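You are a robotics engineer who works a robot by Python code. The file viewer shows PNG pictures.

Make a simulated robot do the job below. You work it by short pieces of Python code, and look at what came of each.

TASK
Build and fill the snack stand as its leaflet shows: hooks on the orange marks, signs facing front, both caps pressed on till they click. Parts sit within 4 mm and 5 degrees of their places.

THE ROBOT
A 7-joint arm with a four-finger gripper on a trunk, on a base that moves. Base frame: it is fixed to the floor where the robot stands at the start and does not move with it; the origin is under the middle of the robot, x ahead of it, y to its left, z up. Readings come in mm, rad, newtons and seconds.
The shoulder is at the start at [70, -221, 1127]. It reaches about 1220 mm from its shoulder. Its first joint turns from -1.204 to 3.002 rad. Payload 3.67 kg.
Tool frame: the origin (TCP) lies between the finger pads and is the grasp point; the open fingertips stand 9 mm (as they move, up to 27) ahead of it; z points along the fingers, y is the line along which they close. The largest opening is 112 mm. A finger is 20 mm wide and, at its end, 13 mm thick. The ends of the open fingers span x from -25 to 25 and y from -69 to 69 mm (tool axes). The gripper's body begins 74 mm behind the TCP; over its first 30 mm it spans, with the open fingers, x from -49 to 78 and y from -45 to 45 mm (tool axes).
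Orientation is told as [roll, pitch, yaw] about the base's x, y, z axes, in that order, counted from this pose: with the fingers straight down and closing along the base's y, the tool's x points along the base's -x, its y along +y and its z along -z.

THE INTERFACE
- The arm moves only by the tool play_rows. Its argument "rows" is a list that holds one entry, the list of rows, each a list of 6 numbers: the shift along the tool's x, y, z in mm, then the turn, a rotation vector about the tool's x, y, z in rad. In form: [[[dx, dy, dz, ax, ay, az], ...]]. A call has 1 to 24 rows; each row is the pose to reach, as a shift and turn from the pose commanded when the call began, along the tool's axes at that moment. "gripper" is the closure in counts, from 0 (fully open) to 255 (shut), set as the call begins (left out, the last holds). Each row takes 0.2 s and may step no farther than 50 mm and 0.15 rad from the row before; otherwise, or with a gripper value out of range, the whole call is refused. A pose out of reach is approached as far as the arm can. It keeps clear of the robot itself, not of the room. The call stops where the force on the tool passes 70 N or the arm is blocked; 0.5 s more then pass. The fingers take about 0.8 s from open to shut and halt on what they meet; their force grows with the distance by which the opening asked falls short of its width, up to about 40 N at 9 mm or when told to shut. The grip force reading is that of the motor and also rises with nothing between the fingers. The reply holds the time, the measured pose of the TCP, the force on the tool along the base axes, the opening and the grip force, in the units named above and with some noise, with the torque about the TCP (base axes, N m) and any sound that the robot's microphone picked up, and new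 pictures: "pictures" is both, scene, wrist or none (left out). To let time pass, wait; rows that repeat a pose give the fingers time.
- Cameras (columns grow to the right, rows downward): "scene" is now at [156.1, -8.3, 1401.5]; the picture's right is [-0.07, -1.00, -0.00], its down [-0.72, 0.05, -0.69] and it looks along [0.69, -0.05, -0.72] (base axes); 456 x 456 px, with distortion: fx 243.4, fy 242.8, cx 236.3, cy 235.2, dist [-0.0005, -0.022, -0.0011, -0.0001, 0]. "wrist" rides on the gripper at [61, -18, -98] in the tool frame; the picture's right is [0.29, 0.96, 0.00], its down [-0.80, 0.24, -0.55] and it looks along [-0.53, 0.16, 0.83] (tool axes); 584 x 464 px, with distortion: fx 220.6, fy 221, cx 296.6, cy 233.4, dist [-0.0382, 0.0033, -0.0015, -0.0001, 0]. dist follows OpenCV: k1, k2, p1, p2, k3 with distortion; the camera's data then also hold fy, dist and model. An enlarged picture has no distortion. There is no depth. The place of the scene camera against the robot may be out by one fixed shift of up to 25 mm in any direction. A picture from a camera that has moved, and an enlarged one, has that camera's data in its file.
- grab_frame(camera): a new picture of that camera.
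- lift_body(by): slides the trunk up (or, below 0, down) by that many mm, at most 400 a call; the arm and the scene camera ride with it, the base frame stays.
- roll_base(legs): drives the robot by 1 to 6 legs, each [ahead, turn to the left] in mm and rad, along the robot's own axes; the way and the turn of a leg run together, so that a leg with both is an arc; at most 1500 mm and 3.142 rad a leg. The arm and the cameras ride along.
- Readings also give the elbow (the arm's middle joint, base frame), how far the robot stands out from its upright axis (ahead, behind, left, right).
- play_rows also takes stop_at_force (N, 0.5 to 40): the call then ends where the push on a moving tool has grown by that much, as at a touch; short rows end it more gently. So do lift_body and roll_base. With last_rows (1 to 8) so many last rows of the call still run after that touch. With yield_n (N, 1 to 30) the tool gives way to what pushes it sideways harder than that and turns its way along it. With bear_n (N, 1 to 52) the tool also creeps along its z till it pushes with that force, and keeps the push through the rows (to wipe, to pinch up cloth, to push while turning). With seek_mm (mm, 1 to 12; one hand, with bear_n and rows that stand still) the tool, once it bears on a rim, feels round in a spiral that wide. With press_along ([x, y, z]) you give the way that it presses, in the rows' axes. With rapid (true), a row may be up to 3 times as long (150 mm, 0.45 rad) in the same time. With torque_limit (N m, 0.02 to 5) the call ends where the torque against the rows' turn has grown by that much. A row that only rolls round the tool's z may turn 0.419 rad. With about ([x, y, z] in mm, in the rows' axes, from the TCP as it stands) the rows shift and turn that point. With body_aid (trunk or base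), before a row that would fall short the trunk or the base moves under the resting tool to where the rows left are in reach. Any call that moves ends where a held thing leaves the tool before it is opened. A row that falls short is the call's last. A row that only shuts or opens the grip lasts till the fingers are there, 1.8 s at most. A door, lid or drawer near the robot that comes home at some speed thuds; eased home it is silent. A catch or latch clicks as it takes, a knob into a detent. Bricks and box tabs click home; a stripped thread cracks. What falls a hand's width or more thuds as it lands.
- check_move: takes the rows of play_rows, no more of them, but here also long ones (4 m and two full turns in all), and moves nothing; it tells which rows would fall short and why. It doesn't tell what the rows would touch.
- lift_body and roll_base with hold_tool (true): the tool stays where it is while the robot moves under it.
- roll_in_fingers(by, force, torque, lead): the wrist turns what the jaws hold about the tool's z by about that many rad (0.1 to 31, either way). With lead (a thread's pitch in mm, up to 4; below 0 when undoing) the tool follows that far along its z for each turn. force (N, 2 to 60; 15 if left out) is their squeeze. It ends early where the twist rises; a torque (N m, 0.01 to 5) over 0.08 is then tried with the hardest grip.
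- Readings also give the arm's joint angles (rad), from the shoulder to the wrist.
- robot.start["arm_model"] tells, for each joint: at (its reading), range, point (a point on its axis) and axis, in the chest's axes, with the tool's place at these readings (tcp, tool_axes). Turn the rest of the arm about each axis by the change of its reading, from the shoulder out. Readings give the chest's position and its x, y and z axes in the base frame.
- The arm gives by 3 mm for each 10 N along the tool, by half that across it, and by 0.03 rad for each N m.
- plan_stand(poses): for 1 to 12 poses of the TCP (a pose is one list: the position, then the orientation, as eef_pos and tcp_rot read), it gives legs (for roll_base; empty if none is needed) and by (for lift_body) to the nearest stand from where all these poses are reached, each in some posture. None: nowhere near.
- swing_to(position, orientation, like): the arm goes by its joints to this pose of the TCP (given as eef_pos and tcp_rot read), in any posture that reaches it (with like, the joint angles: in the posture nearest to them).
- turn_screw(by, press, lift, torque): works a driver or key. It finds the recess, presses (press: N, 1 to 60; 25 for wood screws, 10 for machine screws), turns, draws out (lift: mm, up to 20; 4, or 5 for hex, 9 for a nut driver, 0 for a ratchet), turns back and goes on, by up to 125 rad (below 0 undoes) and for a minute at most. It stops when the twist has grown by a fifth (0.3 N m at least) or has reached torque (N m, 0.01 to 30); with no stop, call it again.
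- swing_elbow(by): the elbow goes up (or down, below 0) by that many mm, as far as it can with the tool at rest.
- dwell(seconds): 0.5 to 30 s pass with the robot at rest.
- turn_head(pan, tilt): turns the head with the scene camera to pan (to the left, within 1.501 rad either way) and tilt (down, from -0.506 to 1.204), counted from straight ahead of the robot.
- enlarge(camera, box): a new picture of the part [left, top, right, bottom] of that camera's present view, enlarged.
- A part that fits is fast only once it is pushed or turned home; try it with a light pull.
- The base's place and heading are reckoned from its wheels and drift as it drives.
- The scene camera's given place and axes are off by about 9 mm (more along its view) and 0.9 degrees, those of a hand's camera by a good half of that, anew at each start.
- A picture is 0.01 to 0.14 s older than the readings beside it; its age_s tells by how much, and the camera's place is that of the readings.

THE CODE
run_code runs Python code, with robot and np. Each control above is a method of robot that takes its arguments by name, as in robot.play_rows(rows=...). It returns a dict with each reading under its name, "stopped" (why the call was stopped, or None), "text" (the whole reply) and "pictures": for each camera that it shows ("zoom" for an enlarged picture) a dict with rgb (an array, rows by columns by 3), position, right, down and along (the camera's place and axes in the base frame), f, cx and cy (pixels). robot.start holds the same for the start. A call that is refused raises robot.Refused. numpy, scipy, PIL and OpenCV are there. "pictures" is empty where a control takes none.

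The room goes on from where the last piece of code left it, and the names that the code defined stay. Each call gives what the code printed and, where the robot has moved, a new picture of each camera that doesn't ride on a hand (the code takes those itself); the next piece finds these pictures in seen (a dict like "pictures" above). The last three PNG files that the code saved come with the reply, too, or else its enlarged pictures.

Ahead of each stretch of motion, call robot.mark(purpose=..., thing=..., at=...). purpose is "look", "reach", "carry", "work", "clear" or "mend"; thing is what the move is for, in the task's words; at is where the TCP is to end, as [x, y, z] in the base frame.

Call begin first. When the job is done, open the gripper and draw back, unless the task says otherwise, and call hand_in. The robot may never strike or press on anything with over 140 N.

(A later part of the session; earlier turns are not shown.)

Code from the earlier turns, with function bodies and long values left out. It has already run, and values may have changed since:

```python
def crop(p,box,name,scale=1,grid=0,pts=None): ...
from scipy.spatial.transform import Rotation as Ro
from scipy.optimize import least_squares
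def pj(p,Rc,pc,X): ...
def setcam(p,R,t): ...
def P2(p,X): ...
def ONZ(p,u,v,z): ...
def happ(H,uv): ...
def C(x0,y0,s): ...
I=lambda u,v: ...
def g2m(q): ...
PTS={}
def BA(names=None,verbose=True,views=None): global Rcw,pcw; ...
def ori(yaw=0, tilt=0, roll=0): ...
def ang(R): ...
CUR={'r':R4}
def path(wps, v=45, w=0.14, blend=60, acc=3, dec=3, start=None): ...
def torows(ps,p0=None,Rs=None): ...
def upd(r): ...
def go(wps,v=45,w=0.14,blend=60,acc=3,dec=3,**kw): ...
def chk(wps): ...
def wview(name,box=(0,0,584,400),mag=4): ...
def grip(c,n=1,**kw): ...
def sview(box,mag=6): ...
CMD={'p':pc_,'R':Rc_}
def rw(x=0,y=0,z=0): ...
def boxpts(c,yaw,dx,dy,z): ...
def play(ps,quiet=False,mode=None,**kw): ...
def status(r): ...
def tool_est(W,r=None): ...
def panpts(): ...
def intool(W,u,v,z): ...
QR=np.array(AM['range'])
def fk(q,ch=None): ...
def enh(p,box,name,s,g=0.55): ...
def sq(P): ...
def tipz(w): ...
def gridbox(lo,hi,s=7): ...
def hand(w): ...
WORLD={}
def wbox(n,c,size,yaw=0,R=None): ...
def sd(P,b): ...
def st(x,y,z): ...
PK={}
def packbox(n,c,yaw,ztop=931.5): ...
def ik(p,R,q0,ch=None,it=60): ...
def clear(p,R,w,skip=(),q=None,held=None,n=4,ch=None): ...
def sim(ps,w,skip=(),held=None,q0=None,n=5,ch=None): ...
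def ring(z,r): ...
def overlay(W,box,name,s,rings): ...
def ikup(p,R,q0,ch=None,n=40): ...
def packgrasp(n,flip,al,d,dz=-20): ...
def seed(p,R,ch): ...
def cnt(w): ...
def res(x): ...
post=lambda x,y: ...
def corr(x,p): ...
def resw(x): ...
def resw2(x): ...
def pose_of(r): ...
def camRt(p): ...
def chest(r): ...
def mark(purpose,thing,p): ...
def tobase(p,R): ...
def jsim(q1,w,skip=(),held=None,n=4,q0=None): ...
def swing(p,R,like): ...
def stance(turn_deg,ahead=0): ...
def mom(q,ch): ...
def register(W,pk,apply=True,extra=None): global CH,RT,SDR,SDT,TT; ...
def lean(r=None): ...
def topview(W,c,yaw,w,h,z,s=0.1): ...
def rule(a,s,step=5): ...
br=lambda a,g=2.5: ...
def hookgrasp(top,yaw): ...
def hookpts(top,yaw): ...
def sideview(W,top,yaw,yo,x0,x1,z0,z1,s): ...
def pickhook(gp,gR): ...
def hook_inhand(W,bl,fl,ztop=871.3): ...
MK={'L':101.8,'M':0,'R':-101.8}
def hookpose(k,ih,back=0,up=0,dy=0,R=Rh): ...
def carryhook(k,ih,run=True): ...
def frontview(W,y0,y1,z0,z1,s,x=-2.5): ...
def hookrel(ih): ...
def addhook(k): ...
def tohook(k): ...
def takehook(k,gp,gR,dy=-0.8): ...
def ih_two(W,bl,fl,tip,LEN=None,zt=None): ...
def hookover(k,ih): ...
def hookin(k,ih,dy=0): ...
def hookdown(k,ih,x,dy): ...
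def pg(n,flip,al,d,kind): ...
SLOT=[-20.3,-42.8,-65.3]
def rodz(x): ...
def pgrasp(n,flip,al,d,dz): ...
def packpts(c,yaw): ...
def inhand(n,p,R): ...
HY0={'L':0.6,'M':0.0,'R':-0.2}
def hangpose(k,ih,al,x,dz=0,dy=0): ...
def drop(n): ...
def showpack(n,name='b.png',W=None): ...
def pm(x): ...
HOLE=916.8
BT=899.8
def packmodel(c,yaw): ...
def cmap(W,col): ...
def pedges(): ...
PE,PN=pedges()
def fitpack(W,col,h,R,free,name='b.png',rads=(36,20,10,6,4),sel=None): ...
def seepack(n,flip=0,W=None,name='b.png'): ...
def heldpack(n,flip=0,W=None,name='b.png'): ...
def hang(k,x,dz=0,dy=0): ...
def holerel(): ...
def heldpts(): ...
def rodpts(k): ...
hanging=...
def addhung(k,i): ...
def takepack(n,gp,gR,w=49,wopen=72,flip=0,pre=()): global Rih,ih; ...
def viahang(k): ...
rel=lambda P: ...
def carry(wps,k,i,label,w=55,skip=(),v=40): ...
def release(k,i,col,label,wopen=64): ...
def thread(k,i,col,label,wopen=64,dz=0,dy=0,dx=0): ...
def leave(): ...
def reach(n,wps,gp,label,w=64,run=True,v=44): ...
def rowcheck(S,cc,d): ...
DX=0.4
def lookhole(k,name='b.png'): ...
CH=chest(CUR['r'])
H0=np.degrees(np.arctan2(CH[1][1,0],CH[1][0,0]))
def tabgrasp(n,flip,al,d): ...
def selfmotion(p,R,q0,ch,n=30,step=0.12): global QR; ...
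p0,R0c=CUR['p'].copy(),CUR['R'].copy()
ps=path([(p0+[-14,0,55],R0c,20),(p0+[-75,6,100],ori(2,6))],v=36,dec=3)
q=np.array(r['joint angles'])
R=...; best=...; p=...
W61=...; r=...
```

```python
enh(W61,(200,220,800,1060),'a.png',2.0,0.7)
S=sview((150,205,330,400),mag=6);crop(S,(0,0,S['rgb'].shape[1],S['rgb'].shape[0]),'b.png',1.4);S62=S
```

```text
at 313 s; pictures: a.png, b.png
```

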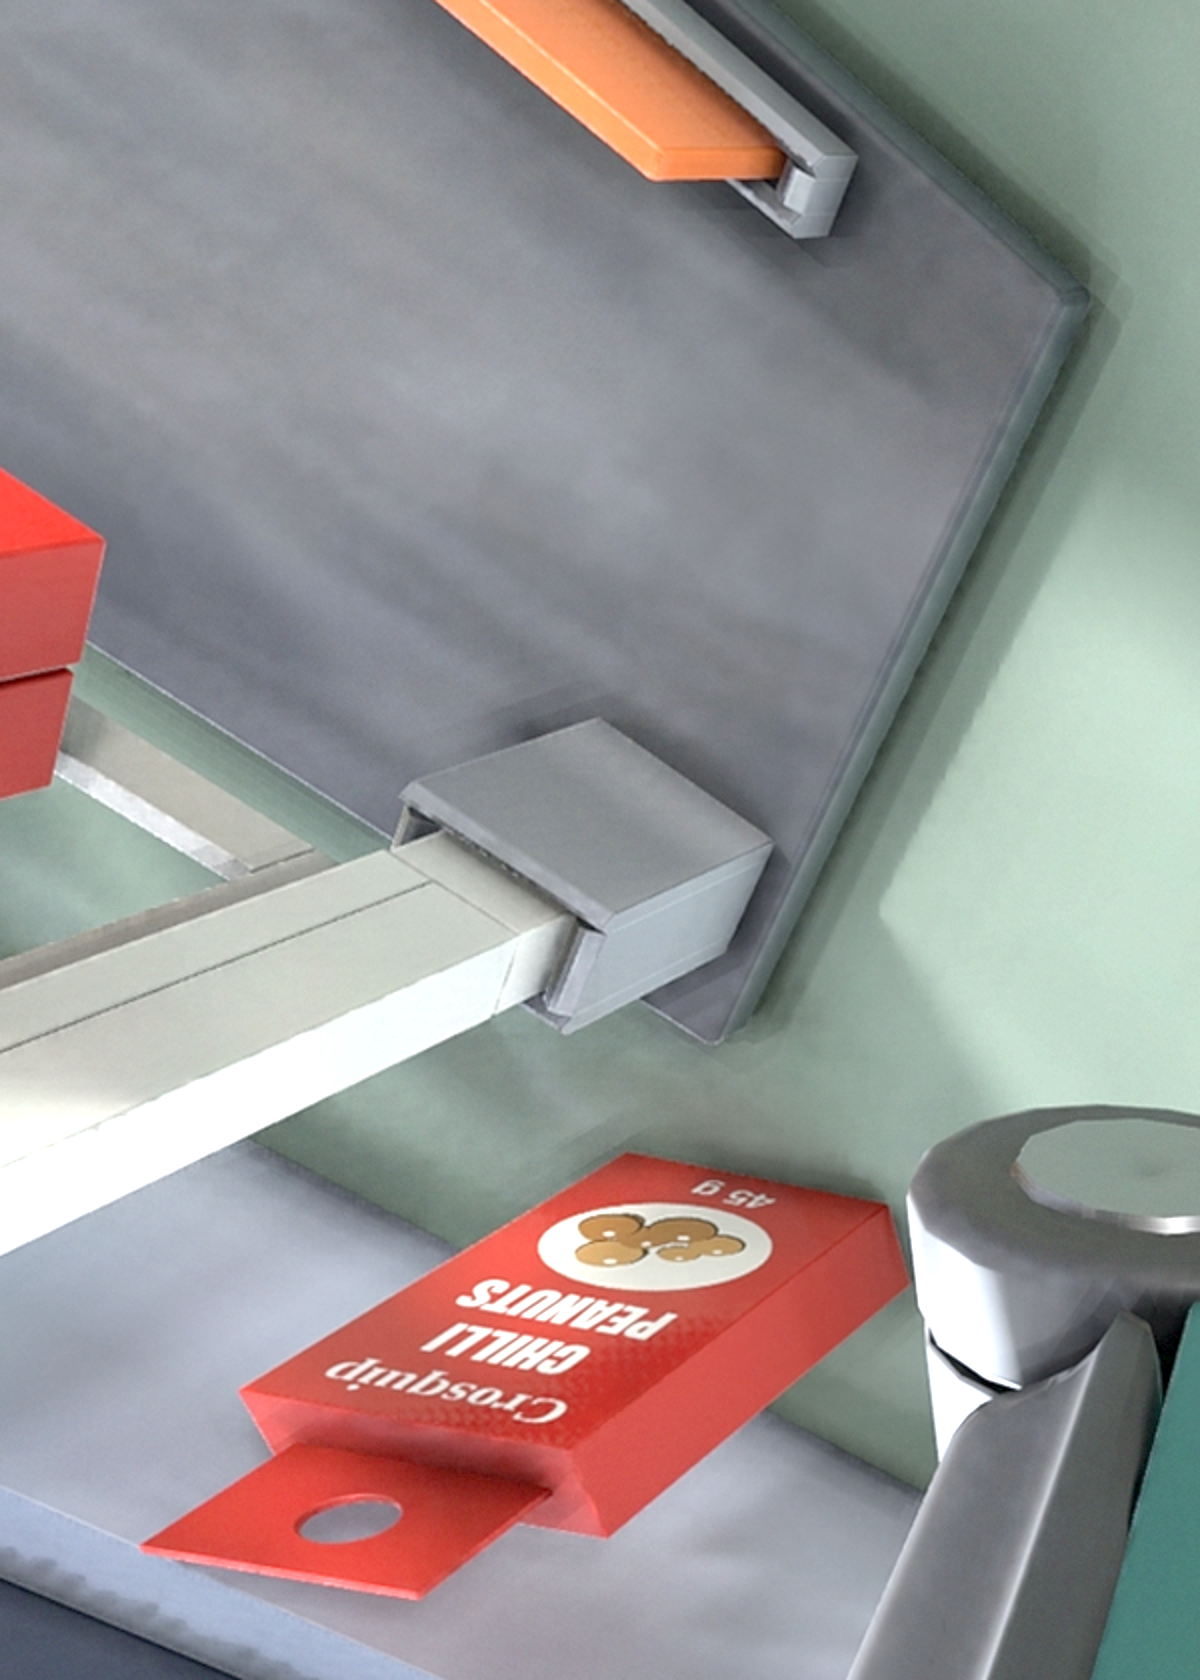

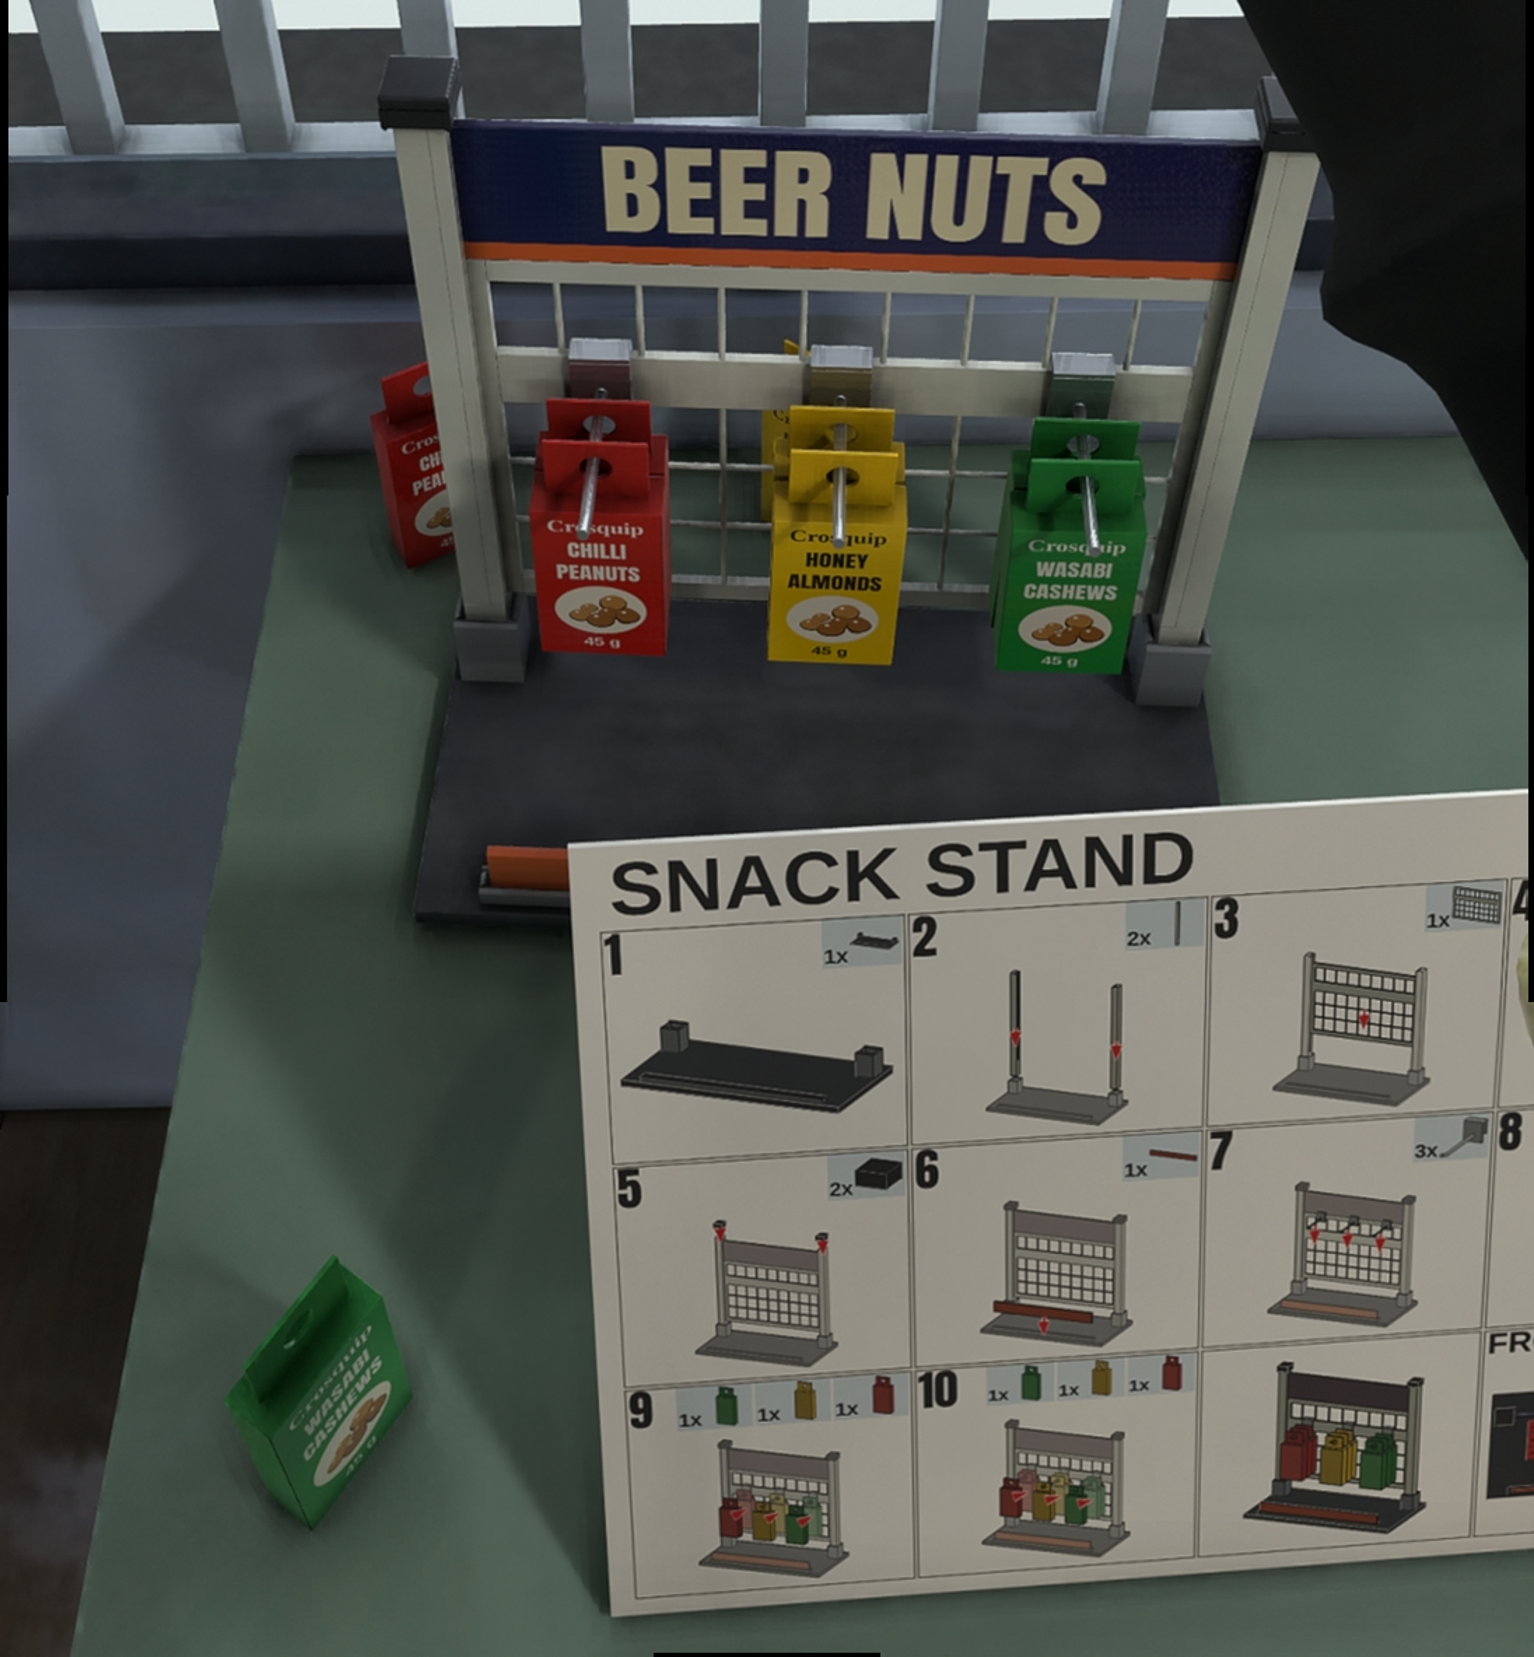

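```python
cc=C(200,220,2.0)
ex={'cBL':st(-127.6+7,155,823),'r1bR':np.array(packmodel(*PK['r1'])[7]),'bFL':np.r_[PTS['baseFL'][:2],811.3]}
pk61=dict(bFL=cc(1062,289),baseBL=cc(716,1046),r1R=cc(139,1549),r1L=cc(418,1600),r1b=cc(888,1204),cBL=cc(797,239),r1bR=cc(631,1153))
register(W61,pk61,extra=ex)
CMD['p'],CMD['R']=CUR['p'].copy(),CUR['R'].copy();H0=np.degrees(np.arctan2(CH[1][1,0],CH[1][0,0]))
# scene camera refit
c3=C(0,0,1.4);Rs0,ts0=camRt(S62)
sp={'leafTL':(568,845),'leafBL':(611,1616),'g2r':(334,1256),'r1L':(381,377),'r1b':(407,568)}
Xs=[PTS[k] for k in sp]+[ex['bFL']]+[st(5.6+0.5,MK[k]+HY0[k]+s*13,1035.7) for k in 'LMR' for s in(1,-1)]
Us=[c3(*v) for v in sp.values()]+[c3(414,914)]+[c3(*v) for v in((570,339),(631,340),(811,346),(872,347),(1053,353),(1114,354))]
def res(x): return np.r_[(pj(S62,Ro.from_rotvec(x[3:]*1e-3).as_matrix()@Rs0,ts0+x[:3],np.array(Xs))-np.array(Us)).ravel(),(x[:3]-[-5,-1,-15])/3]
o=least_squares(res,np.r_[-5,-1,-15,1,0,4.],loss='soft_l1');print(o.x.round(1),res(o.x)[:-3].reshape(-1,2).round(1).tolist())
SDR=Ro.from_rotvec(o.x[3:]*1e-3).as_matrix();SDT=o.x[:3];setcam(S62,SDR@Rs0,ts0+SDT)
rowcheck(S62,c3,dict(L=((570,339),(631,340),((546,399),(650,402)),((541,440),(649,443))),M=((811,346),(872,347),((789,406),(895,409)),((789,451),(898,453))),R=((1053,353),(1114,354),((1034,419),(1141,422)),((1031,460),(1140,462)))))
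```

```text
dx,dy,mrad,dz [  1.4   1.2 -10.4  -0.1] {'bFL': [0.9, 0.8], 'baseBL': [1.2, -0.5], 'r1R': [0.8, -0.2], 'r1L': [0.4, -0.1], 'r1b': [-1.3, 0.8], 'cBL': [-1.2, -1.0], 'r1bR': [-1.6, 0.2]}
[ 489.5 -278.4 1077.7] [26.47  5.91  0.15] [ -43.  -617.1 1387.4] 24.21
[ -8.5  -2.2 -14.7   0.1  -0.7   5.8] [[0.4, 3.4], [-0.7, 0.5], [0.3, -0.2], [-0.8, 2.6], [1.0, -0.1], [-0.4, -0.3], [0.9, -0.8], [0.8, -0.2], [0.1, -0.7], [0.4, -0.1], [-1.5, -0.6], [-0.9, 0.1]]
L x, dy, yaw [(-18.4, -0.5, 0.1), (-41.4, -1.5, 0.4)]
M x, dy, yaw [(-18.2, -0.7, 0.3), (-43.0, -1.4, 1.0)]
R x, dy, yaw [(-21.4, -0.8, 0.3), (-43.9, 1.8, 1.0)]
at 313 s; pictures: none, as the robot has not moved
```

```python
print(list(WORLD.keys()))
S=robot.grab_frame(camera='scene')
from PIL import Image
Image.fromarray(S['pictures']['scene']['rgb']).resize((912,912),Image.LANCZOS).save('a.png')
```

```text
['table', 'base', 'postL', 'postR', 'capL', 'capR', 'sockL', 'sockR', 'grid', 'wall', 'sill', 'glass', 'beam', 'wallR', 'leaflet', 'board', 'hookrail', 'hold1', 'hold2', 'ph1', 'ph2', 'crate', 'r1', 'r1t', 'y1', 'y1t', 'g2', 'g2t', 'chan', 'strip', 'hookL', 'hookM', 'hookR', 'pR0', 'pR0t', 'pM0', 'pM0t', 'pL0', 'pL0t', 'pR1', 'pR1t', 'pM1', 'pM1t', 'pL1', 'pL1t']
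at 313 s; pictures: a.png
```

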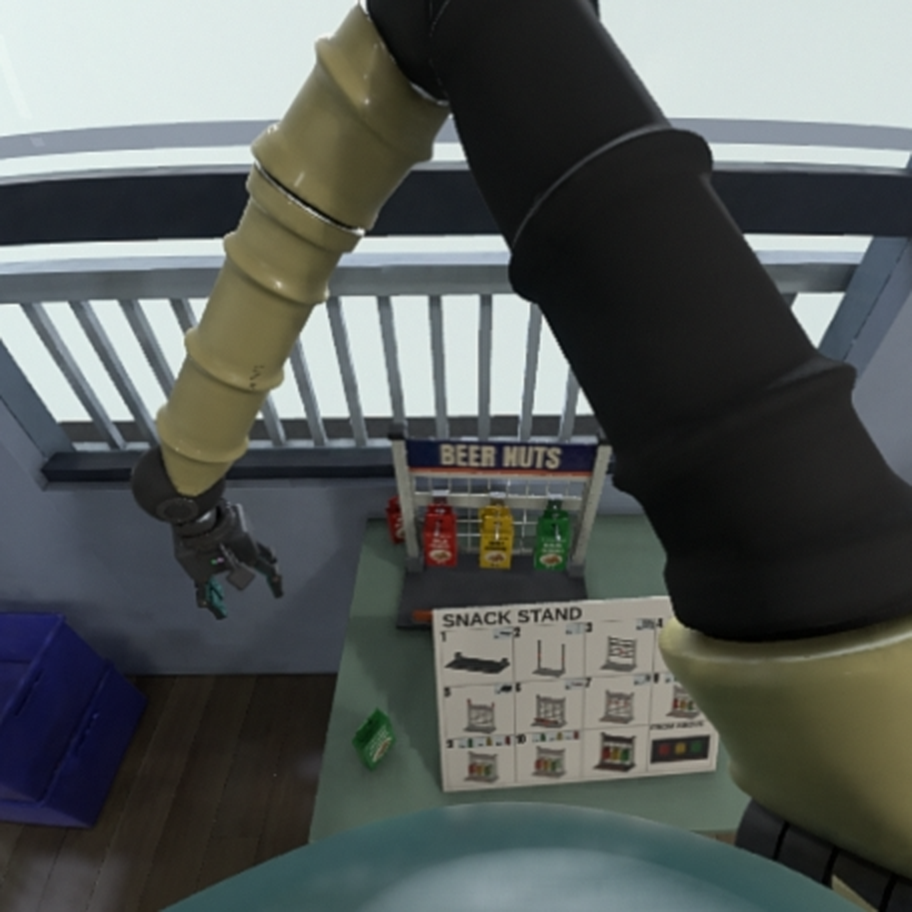

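```python
gp,gR=pgrasp('g2',0,14,20,2.5);print(gp,ang(gR),CUR['p'])
wps=[(gp+[8,35,125],ori(50,12),50),(gp+[0,0,62],gR)]
reach('g2',wps,gp,'green packet, row 3',run=False)
print(clear(gp,gR,72,skip=('g2','g2t')))
print(clear(gp,gR,72))
```

```text
[ 352.335 -464.984  904.   ] [55.985 14.    -0.   ] [ 489.519 -278.394 1077.671]
7 rows; ik err 0.2 q [ 2.03  0.07  0.51  2.45  0.62  0.71 -0.97] [(17.7, 'finger', 'g2t', 6), (35.9, 'knuckle', 'leaflet', 6), (40.4, 'finger', 'leaflet', 6), (41.5, 'finger', 'g2', 6), (55.4, 'knuckle', 'g2t', 6), (63.4, 'body', 'leaflet', 6)]
moment [381. 160.]
every row is in reach
[(24.0, 'knuckle', 'leaflet'), (31.0, 'finger', 'leaflet'), (36.0, 'body', 'leaflet'), (61.0, 'cam', 'leaflet')]
[(8.5, 'finger', 'g2'), (14.5, 'finger', 'g2t'), (15.3, 'knuckle', 'g2t'), (24.0, 'knuckle', 'leaflet')]
at 313 s; pictures: scene
```

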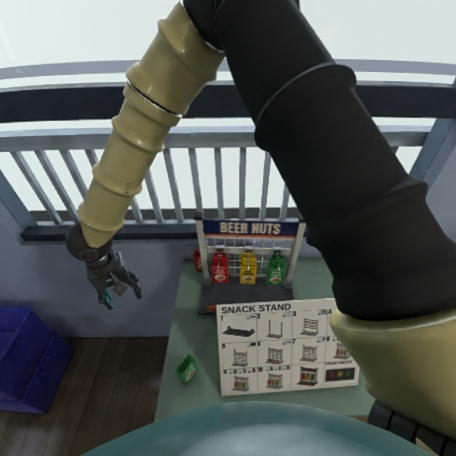

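```python
S=sview((160,280,260,400),6)
c,y=PK['g2'];Rg=rw(z=y)
pts=[np.array([c[0],c[1],HOLE])+Rg@p for p in PE[::4]]+[np.array([457,-543,1065.])]
q=P2(S,pts);print(q.min(0),q.max(0))
crop(S,(0,0,600,720),'a.png',1.5,pts=q)
```

```text
[116.423 156.478] [346.112 639.93 ]
at 313 s; pictures: a.png
```

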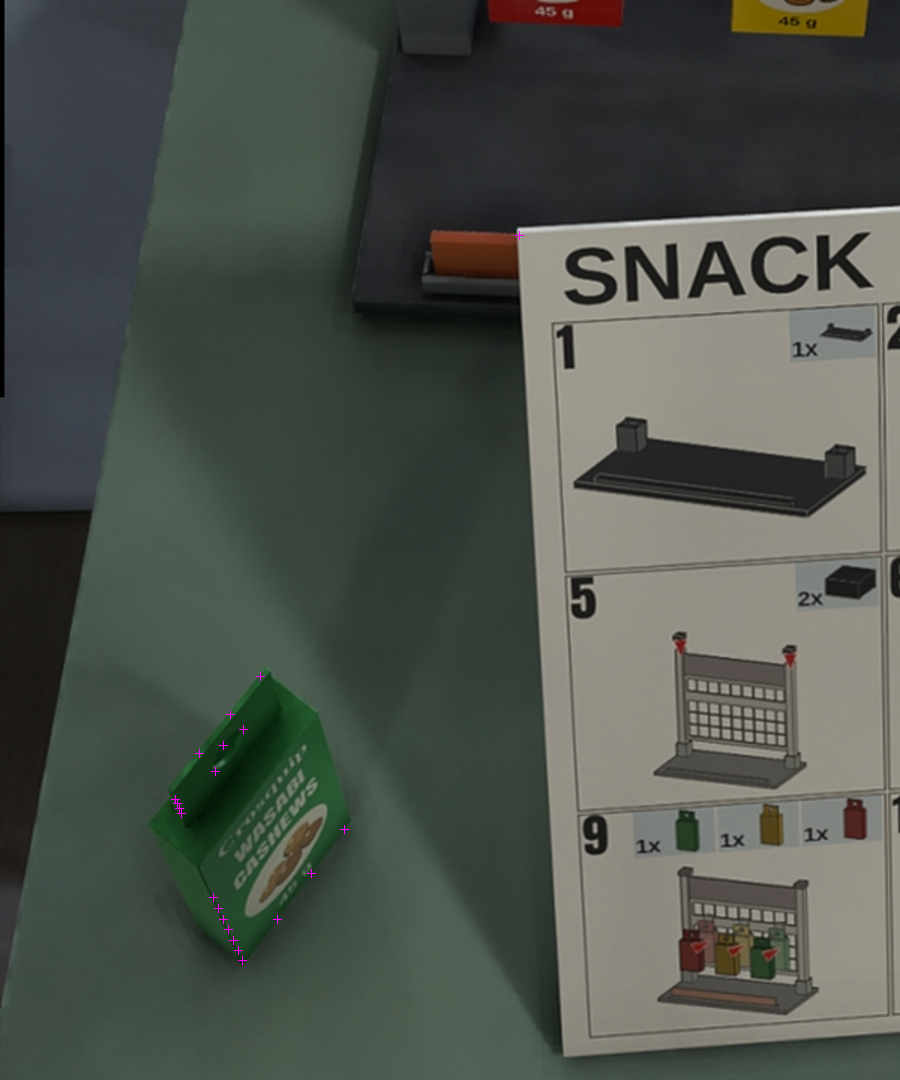

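```python
W=reach('g2',wps,gp,'green packet, row 3')
```

```text
7 rows; ik err 0.2 q [ 2.03  0.07  0.51  2.45  0.62  0.71 -0.97] [(17.7, 'finger', 'g2t', 6), (35.9, 'knuckle', 'leaflet', 6), (40.4, 'finger', 'leaflet', 6), (41.5, 'finger', 'g2', 6), (55.4, 'knuckle', 'g2t', 6), (63.4, 'body', 'leaflet', 6)]
moment [381. 160.]
every row is in reach
t=315.6 p [ 352.9 -465.7  964.1] ypr [56.   14.14  0.3 ] F [-0.6  0.5 -0.5] T [0.04 0.   0.02] w 64.2 gf 0.0 stop: None {}
[2.004, 0.105, 0.531, 2.452, 0.635, 0.731, -1.018] 0.04 [382. 167.]
fit: 78/78 pts, med 0.05 px, >2px 2; shift [ 0.8  0.1 -1.4] ypr [55.3 -0.   0. ]
g2 (array([ 364.362, -448.289,  931.6  ]), np.float64(55.25252855124648))
at 316 s; pictures: scene, b.png
```

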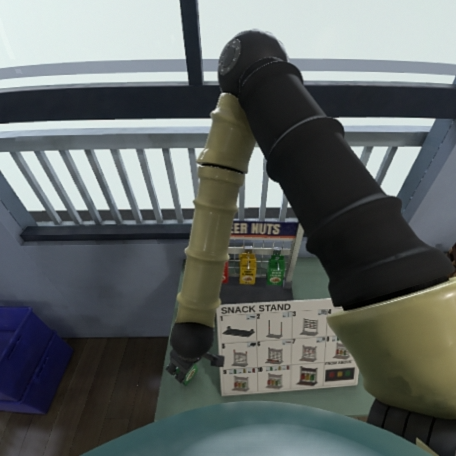

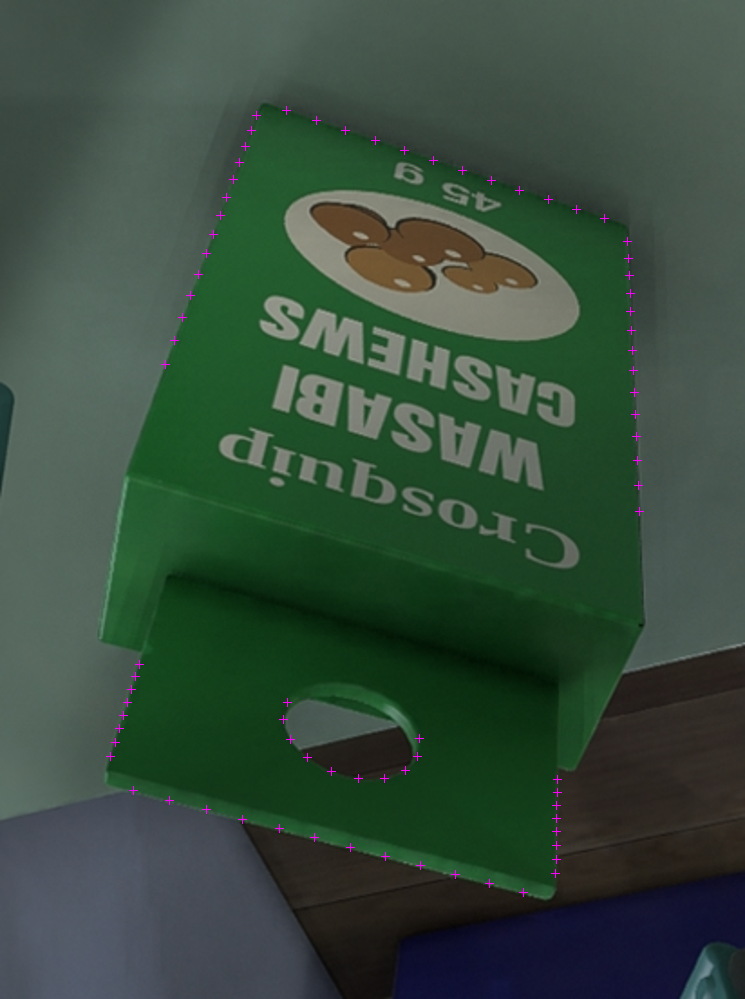

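```python
gp,gR=pgrasp('g2',0,14,20,1.5);print(clear(gp,gR,72))
ok=takepack('g2',gp,gR);print(ok)
```

```text
[(7.7, 'finger', 'g2'), (13.9, 'finger', 'g2t'), (14.5, 'knuckle', 'g2t'), (24.0, 'knuckle', 'leaflet')]
t=316.9 p [ 352.3 -464.6  905.5] ypr [55.19 13.93 -0.4 ] F [-0.6  0.4  0.5] T [-0.01 -0.01 -0.02] w 72.1 gf 0.1 stop: None {}
t=318.0 p [ 352.1 -465.   905.5] ypr [55.26 14.   -0.37] F [-0.3  0.6  0. ] T [-0.01  0.04  0.02] w 55.4 gf 23.0 stop: None {'mean force': [-0.03, -0.15, 0.27]}
fit: 78/78 pts, med 0.47 px, >2px 2; shift [ 0.7  2.2 -1. ] ypr [55.3 -0.9  0. ]
in hand [-24.7   0.1  -4.5] tool ypr for upright [-2.1 14.9 -0.4]
True
at 318 s; pictures: scene, b.png
```

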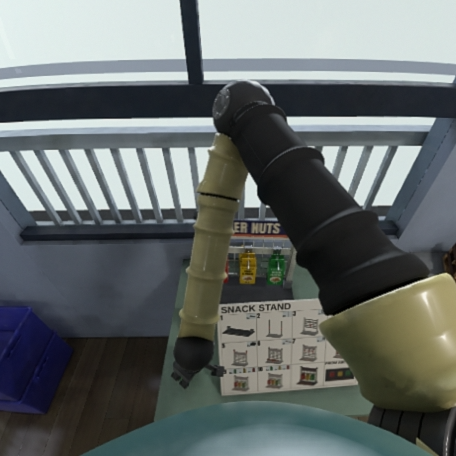

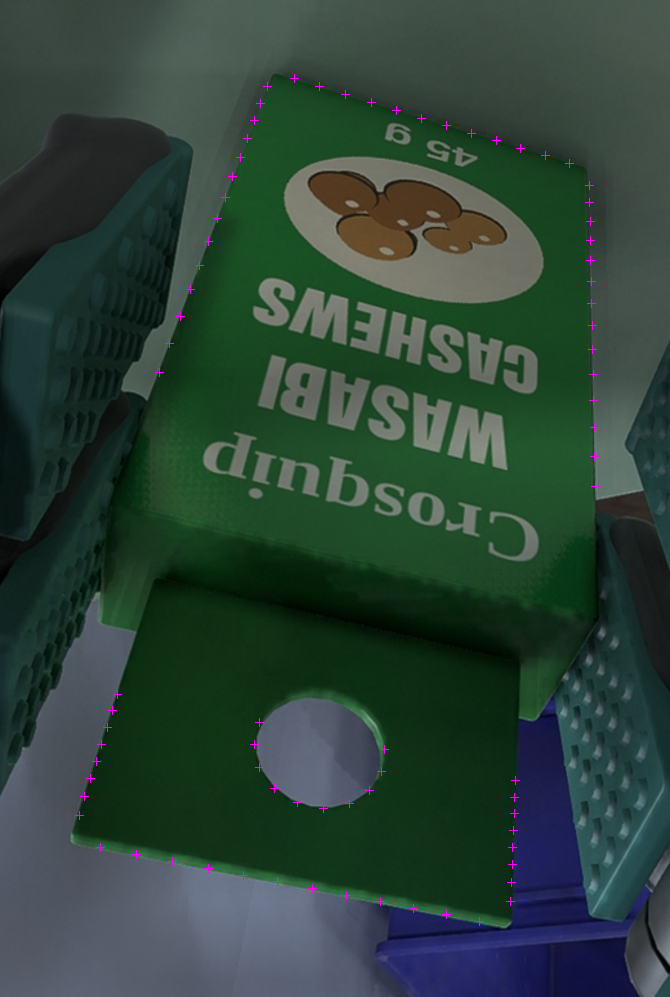

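```python
e,eR=hang('R',-103,0);print(e,ang(eR))
p0=CUR['p'].copy()
wps=[(p0+[3,8,50],CUR['R'],25),(np.array([470,-432,1025.]),ori(25,14),50),(np.array([562,-480,1045.]),ori(3,14),45),(e+[-12,90,32],eR,40),(e,eR)]
ps=path(wps,v=40,dec=4);q=sim(ps,55,held=heldpts(),skip=('held:table',),n=10);print(mom(q,CH))
print(robot.check_move(rows=[torows(ps[-24:])])['text'])
```

```text
[ 578.83  -736.573 1005.222] [-2.095 14.861 -0.403]
17 rows; ik err 0.2 q [ 2.35  0.65  0.02  2.37  0.86  0.59 -0.92] [(11.0, 'cam', 'leaflet', 16), (11.1, 'held', 'hookR', 15), (17.5, 'finger', 'hookR', 14), (20.0, 'finger', 'hookM', 13), (21.6, 'held', 'hookM', 12), (28.5, 'knuckle', 'hookR', 14), (29.2, 'held', 'hookL', 10), (31.7, 'knuckle', 'leaflet', 0), (32.3, 'finger', 'hookL', 10), (36.8, 'knuckle', 'hookM', 13)]
[353.868 391.549]
every row is in reach
at 318 s; pictures: scene
```

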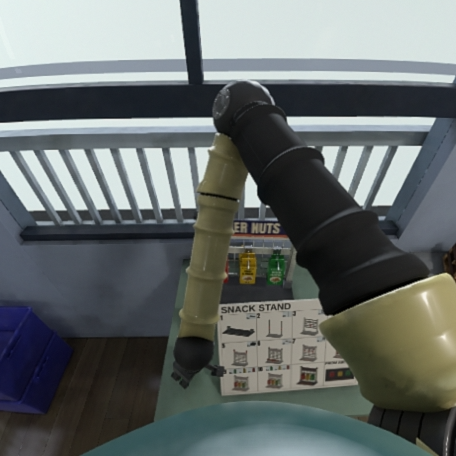

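```python
e,eR=hang('R',-101,0)
wps=[(p0+[3,8,50],CUR['R'],25),(np.array([470,-432,1025.]),ori(25,14),50),(np.array([560,-480,1048.]),ori(3,14),45),(e+[-14,90,36],eR,35),(e+[-5,20,16],eR,15),(e,eR)]
W=carry(wps,'R',2,'green packet, row 3',v=38)
```

```text
17 rows; ik err 0.2 q [ 2.35  0.65  0.02  2.36  0.87  0.59 -0.93] [(8.4, 'held', 'hookR', 15), (12.5, 'cam', 'leaflet', 16), (15.3, 'finger', 'hookR', 14), (20.7, 'finger', 'hookM', 13), (21.3, 'held', 'hookM', 12), (30.9, 'held', 'hookL', 10)]
every row is in reach
t=322.0 p [ 582.3 -737.6 1004.7] ypr [-2.07 15.08 -0.48] F [ 0.1  0.5 -0.8] T [-0.    0.01 -0.03] w 55.4 gf 23.1 stop: None {}
[2.342, 0.661, 0.026, 2.361, 0.866, 0.6, -0.93] 0.01
hole [ -99.5 -101.7 1015.4]
at 322 s; pictures: scene, b.png
```

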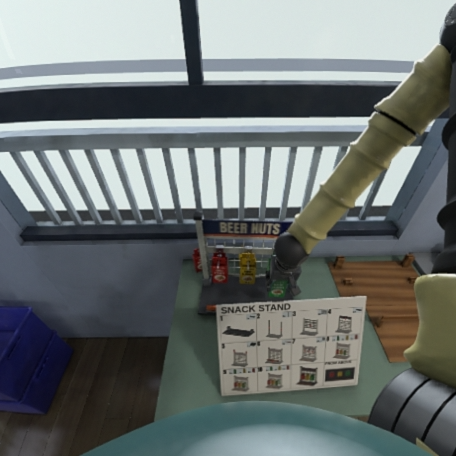

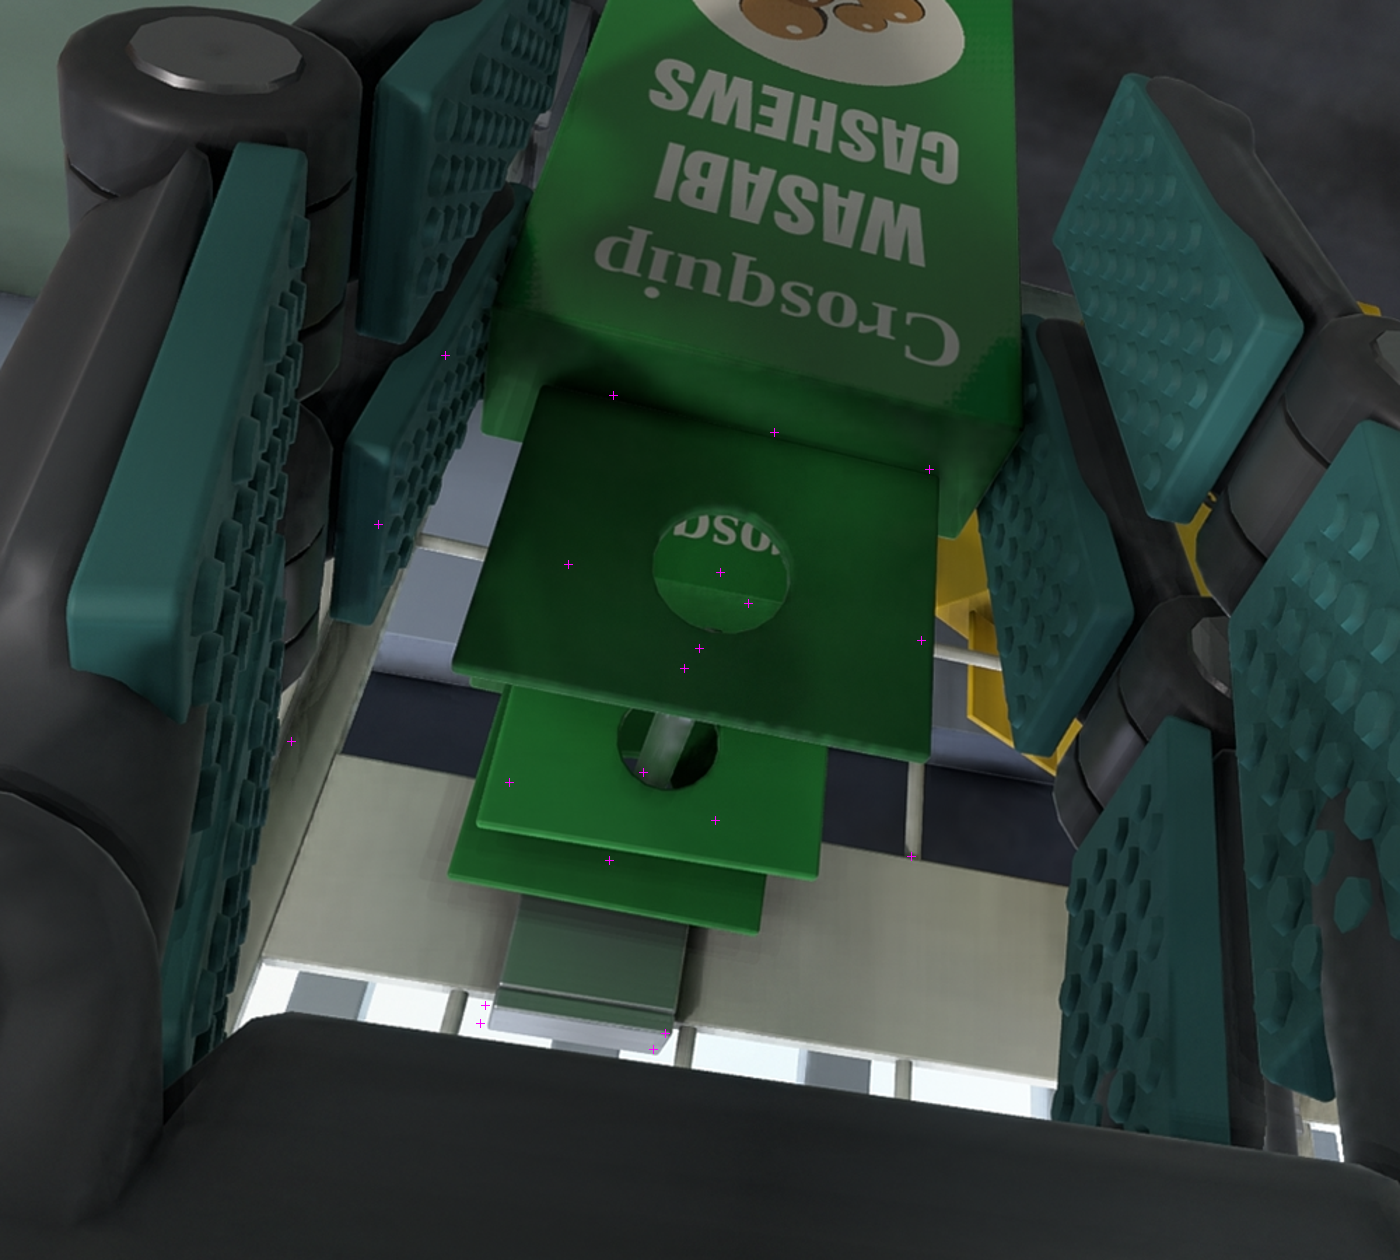

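```python
cc=W['cc']
for nm,(a,b),z in [('tab row2',((477,826),(819,880)),1023.4),('tab row1',((449,877),(759,933)),1023.4),('hook top front',((497,1005),(672,1033)),1035.7)]:
    A=rel(ONZ(W,*cc(*a),z));B=rel(ONZ(W,*cc(*b),z));print(nm,((A+B)/2).round(1),'width',np.linalg.norm(A-B).round(1))
print(holerel())
h,R=hanging(W,'R',1,'g') if False else (None,None)
```

```text
tab row2 [ -41.1  -97.9 1023.4] width 44.4
tab row1 [ -16.7 -100.4 1023.4] width 44.9
hook top front [  -5.9  -99.5 1035.7] width 25.2
[ -99.501 -101.715 1015.448]
at 322 s; pictures: none, as the robot has not moved
```

```python
for px in [(675,716),(657,772)]:
    print(rel(ONZ(W,*cc(*px),1012.1)).round(1))
crop(W,(480,500,680,700),'a.png',5)
S=sview((240,235,310,305),6);crop(S,(0,0,420,420),'c.png',2.4)
```

```text
[ -57.6  -99.6 1012.1]
[ -39.1  -98.9 1012.1]
at 322 s; pictures: a.png, c.png
```

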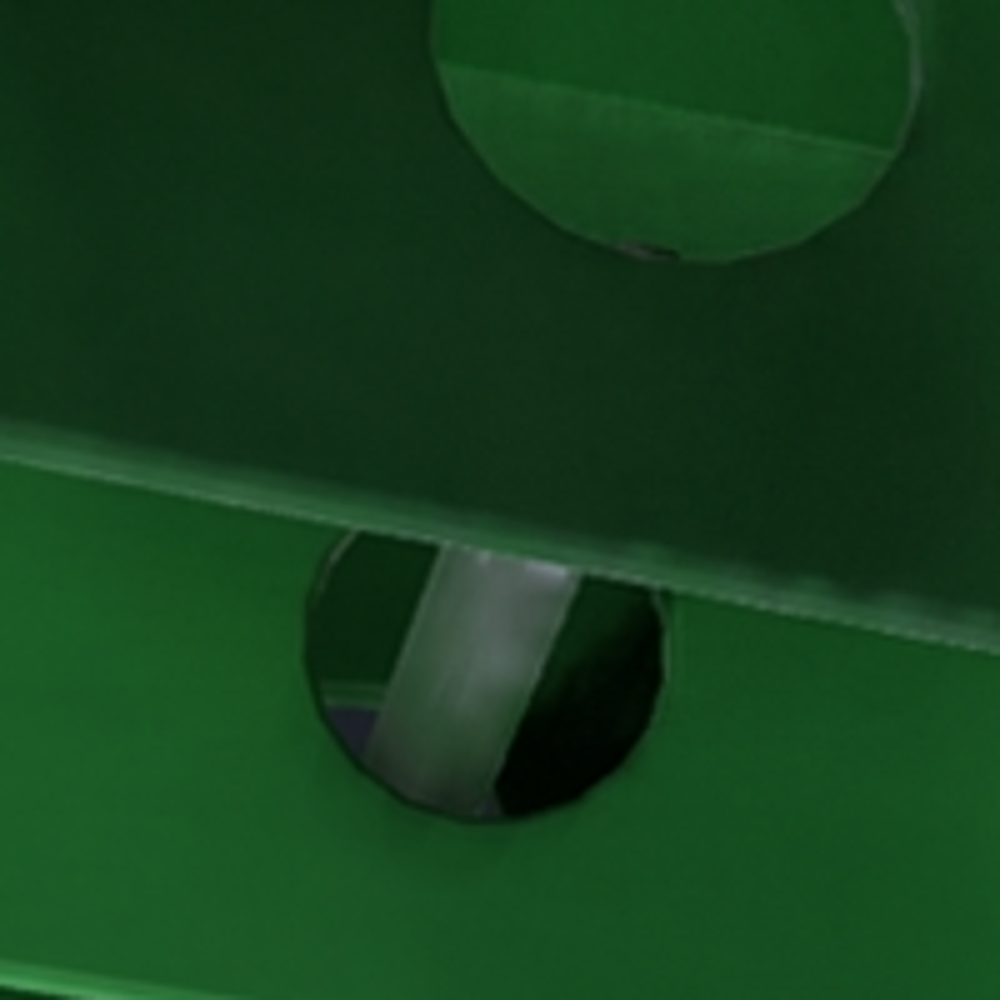

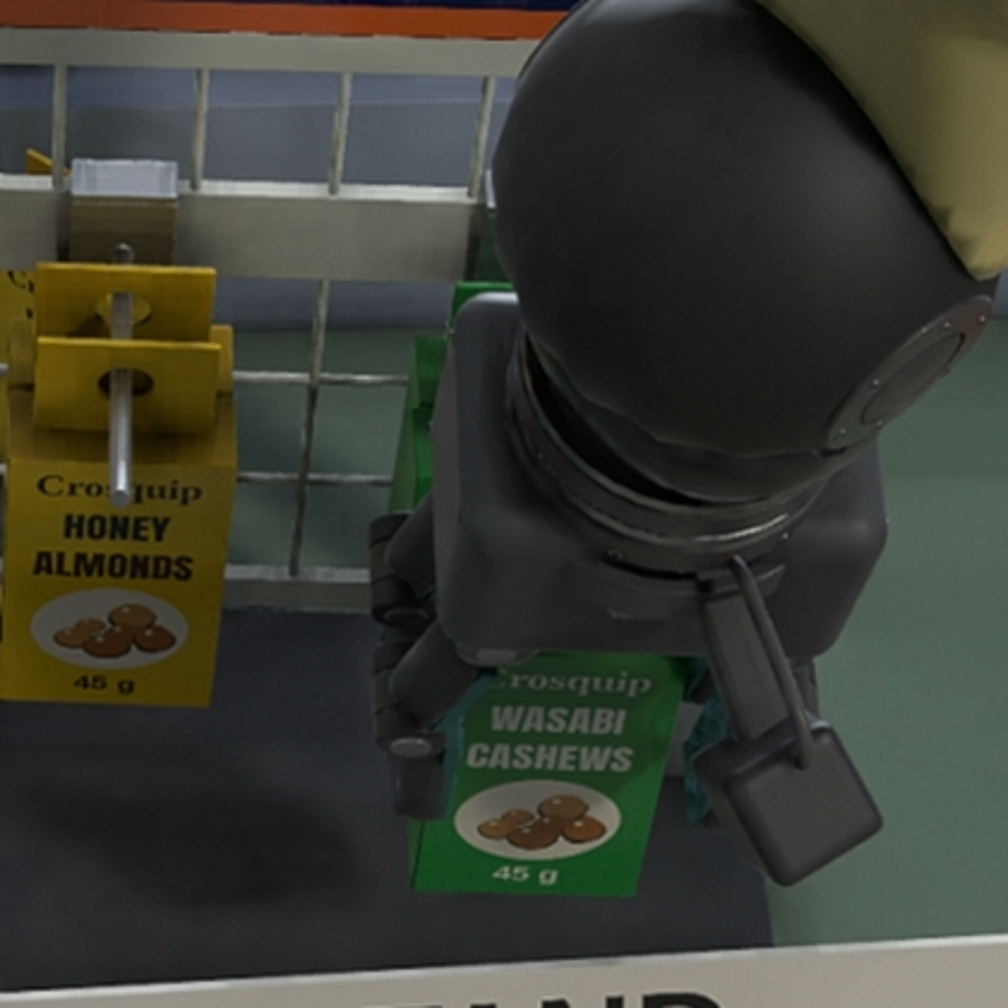

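```python
crop(W,(380,560,740,880),'a.png',3.5)
obs=[cc(477,826),cc(819,880),cc(449,877),cc(759,933),cc(497,1005),cc(672,1033),cc(667,738)]
def res(x):
    d=x[:3];y2,y1=x[3],x[4];yc=MK['R']+HY0['R']
    P=[(-44.8,yc+y2-21.75,1022.6),(-44.8,yc+y2+21.75,1022.6),(-22.3,yc+y1-21.75,1022.6),(-22.3,yc+y1+21.75,1022.6),(-4.9,yc-13,1035.7),(-4.9,yc+13,1035.7),(-44.8,yc+y2,1007.6)]
    q=P2(W,[st(p[0]+d[0],p[1]+d[1],p[2]+d[2]) for p in P])
    return np.r_[(q-np.array(obs)).ravel()/2,x[3:]/2]
o=least_squares(res,np.zeros(5));print(o.x.round(2),o.fun.round(1))
```

```text
[ 4.42  1.71  0.19  1.05 -1.49] [ 1.5 -2.1 -2.5 -0.3  1.8 -1.8 -0.9 -3.2 -0.9  3.8 -0.2  3.6  1.2  0.5  0.5 -0.7]
at 322 s; pictures: a.png
```

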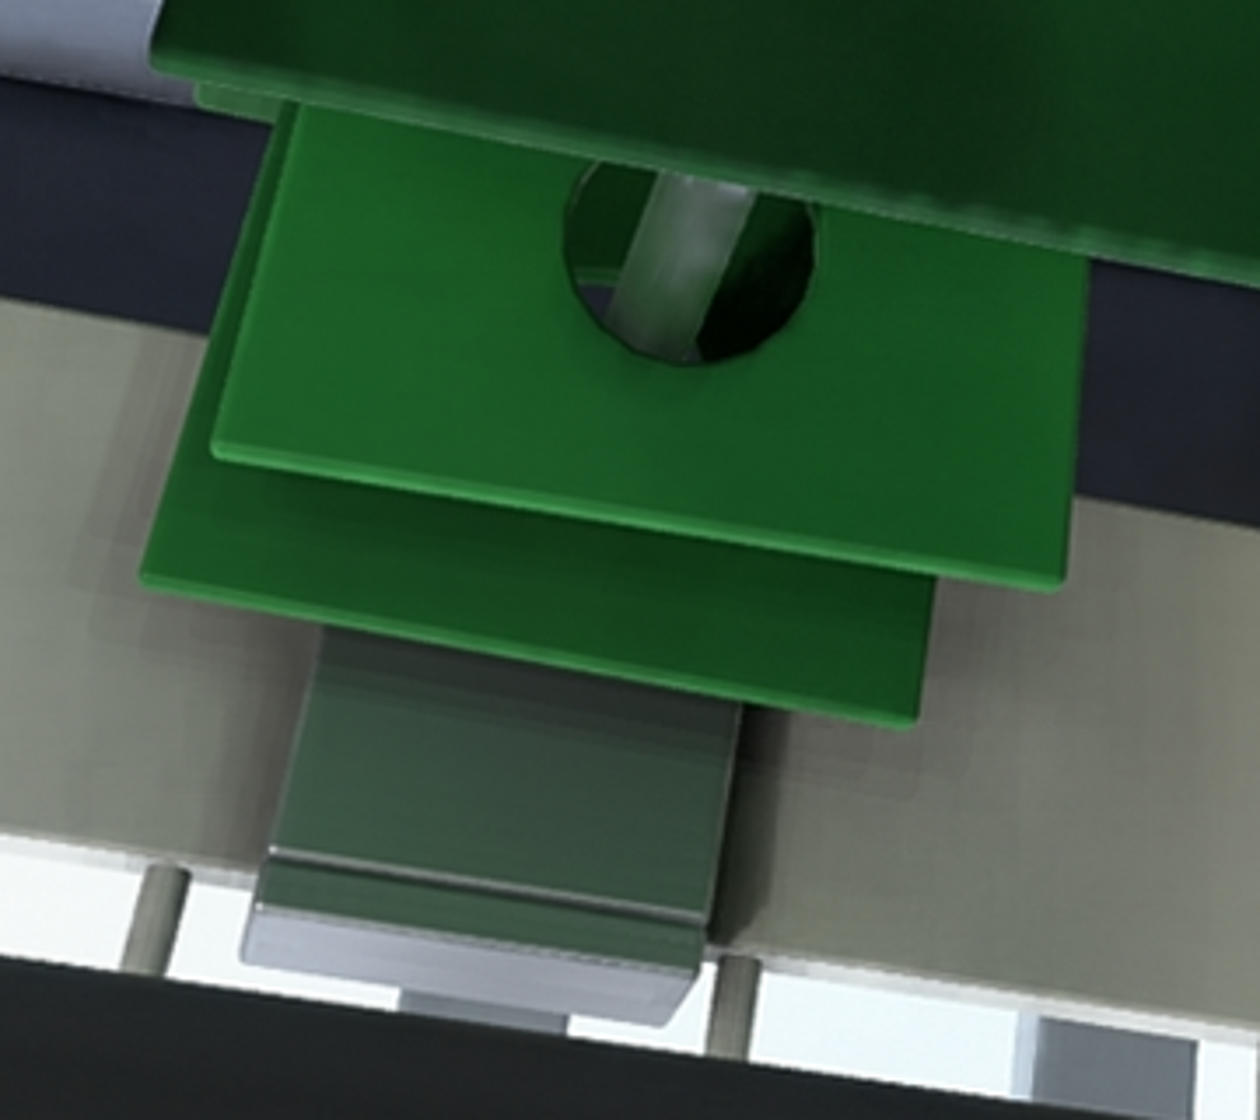

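```python
def thread3(k,dz=0,dy=0,dx=0):
    x=SLOT[2]+DX+dx
    wps=[(*hang(k,-91,-0.3+dz,dy),4),(*hang(k,-84,-0.3+dz,dy),4),(*hang(k,-72,0.3+dz,dy),4),hang(k,x,-2.6+dz,dy)]
    r=go(wps,v=5,acc=1,dec=2,stop_at_force=3)
    return r,lookhole(k)
r,W=thread3('R',dz=0.2,dy=1.5,dx=0.3)
```

```text
t=324.0 p [ 615.1 -735.5  999.8] ypr [-2.03 14.94 -0.41] F [ 0.5 -0.5 -0.5] T [-0.04  0.02  0.03] w 55.4 gf 23.1 stop: None {}
hole [ -66.8  -98.3 1010.5]
at 324 s; pictures: scene, b.png
```

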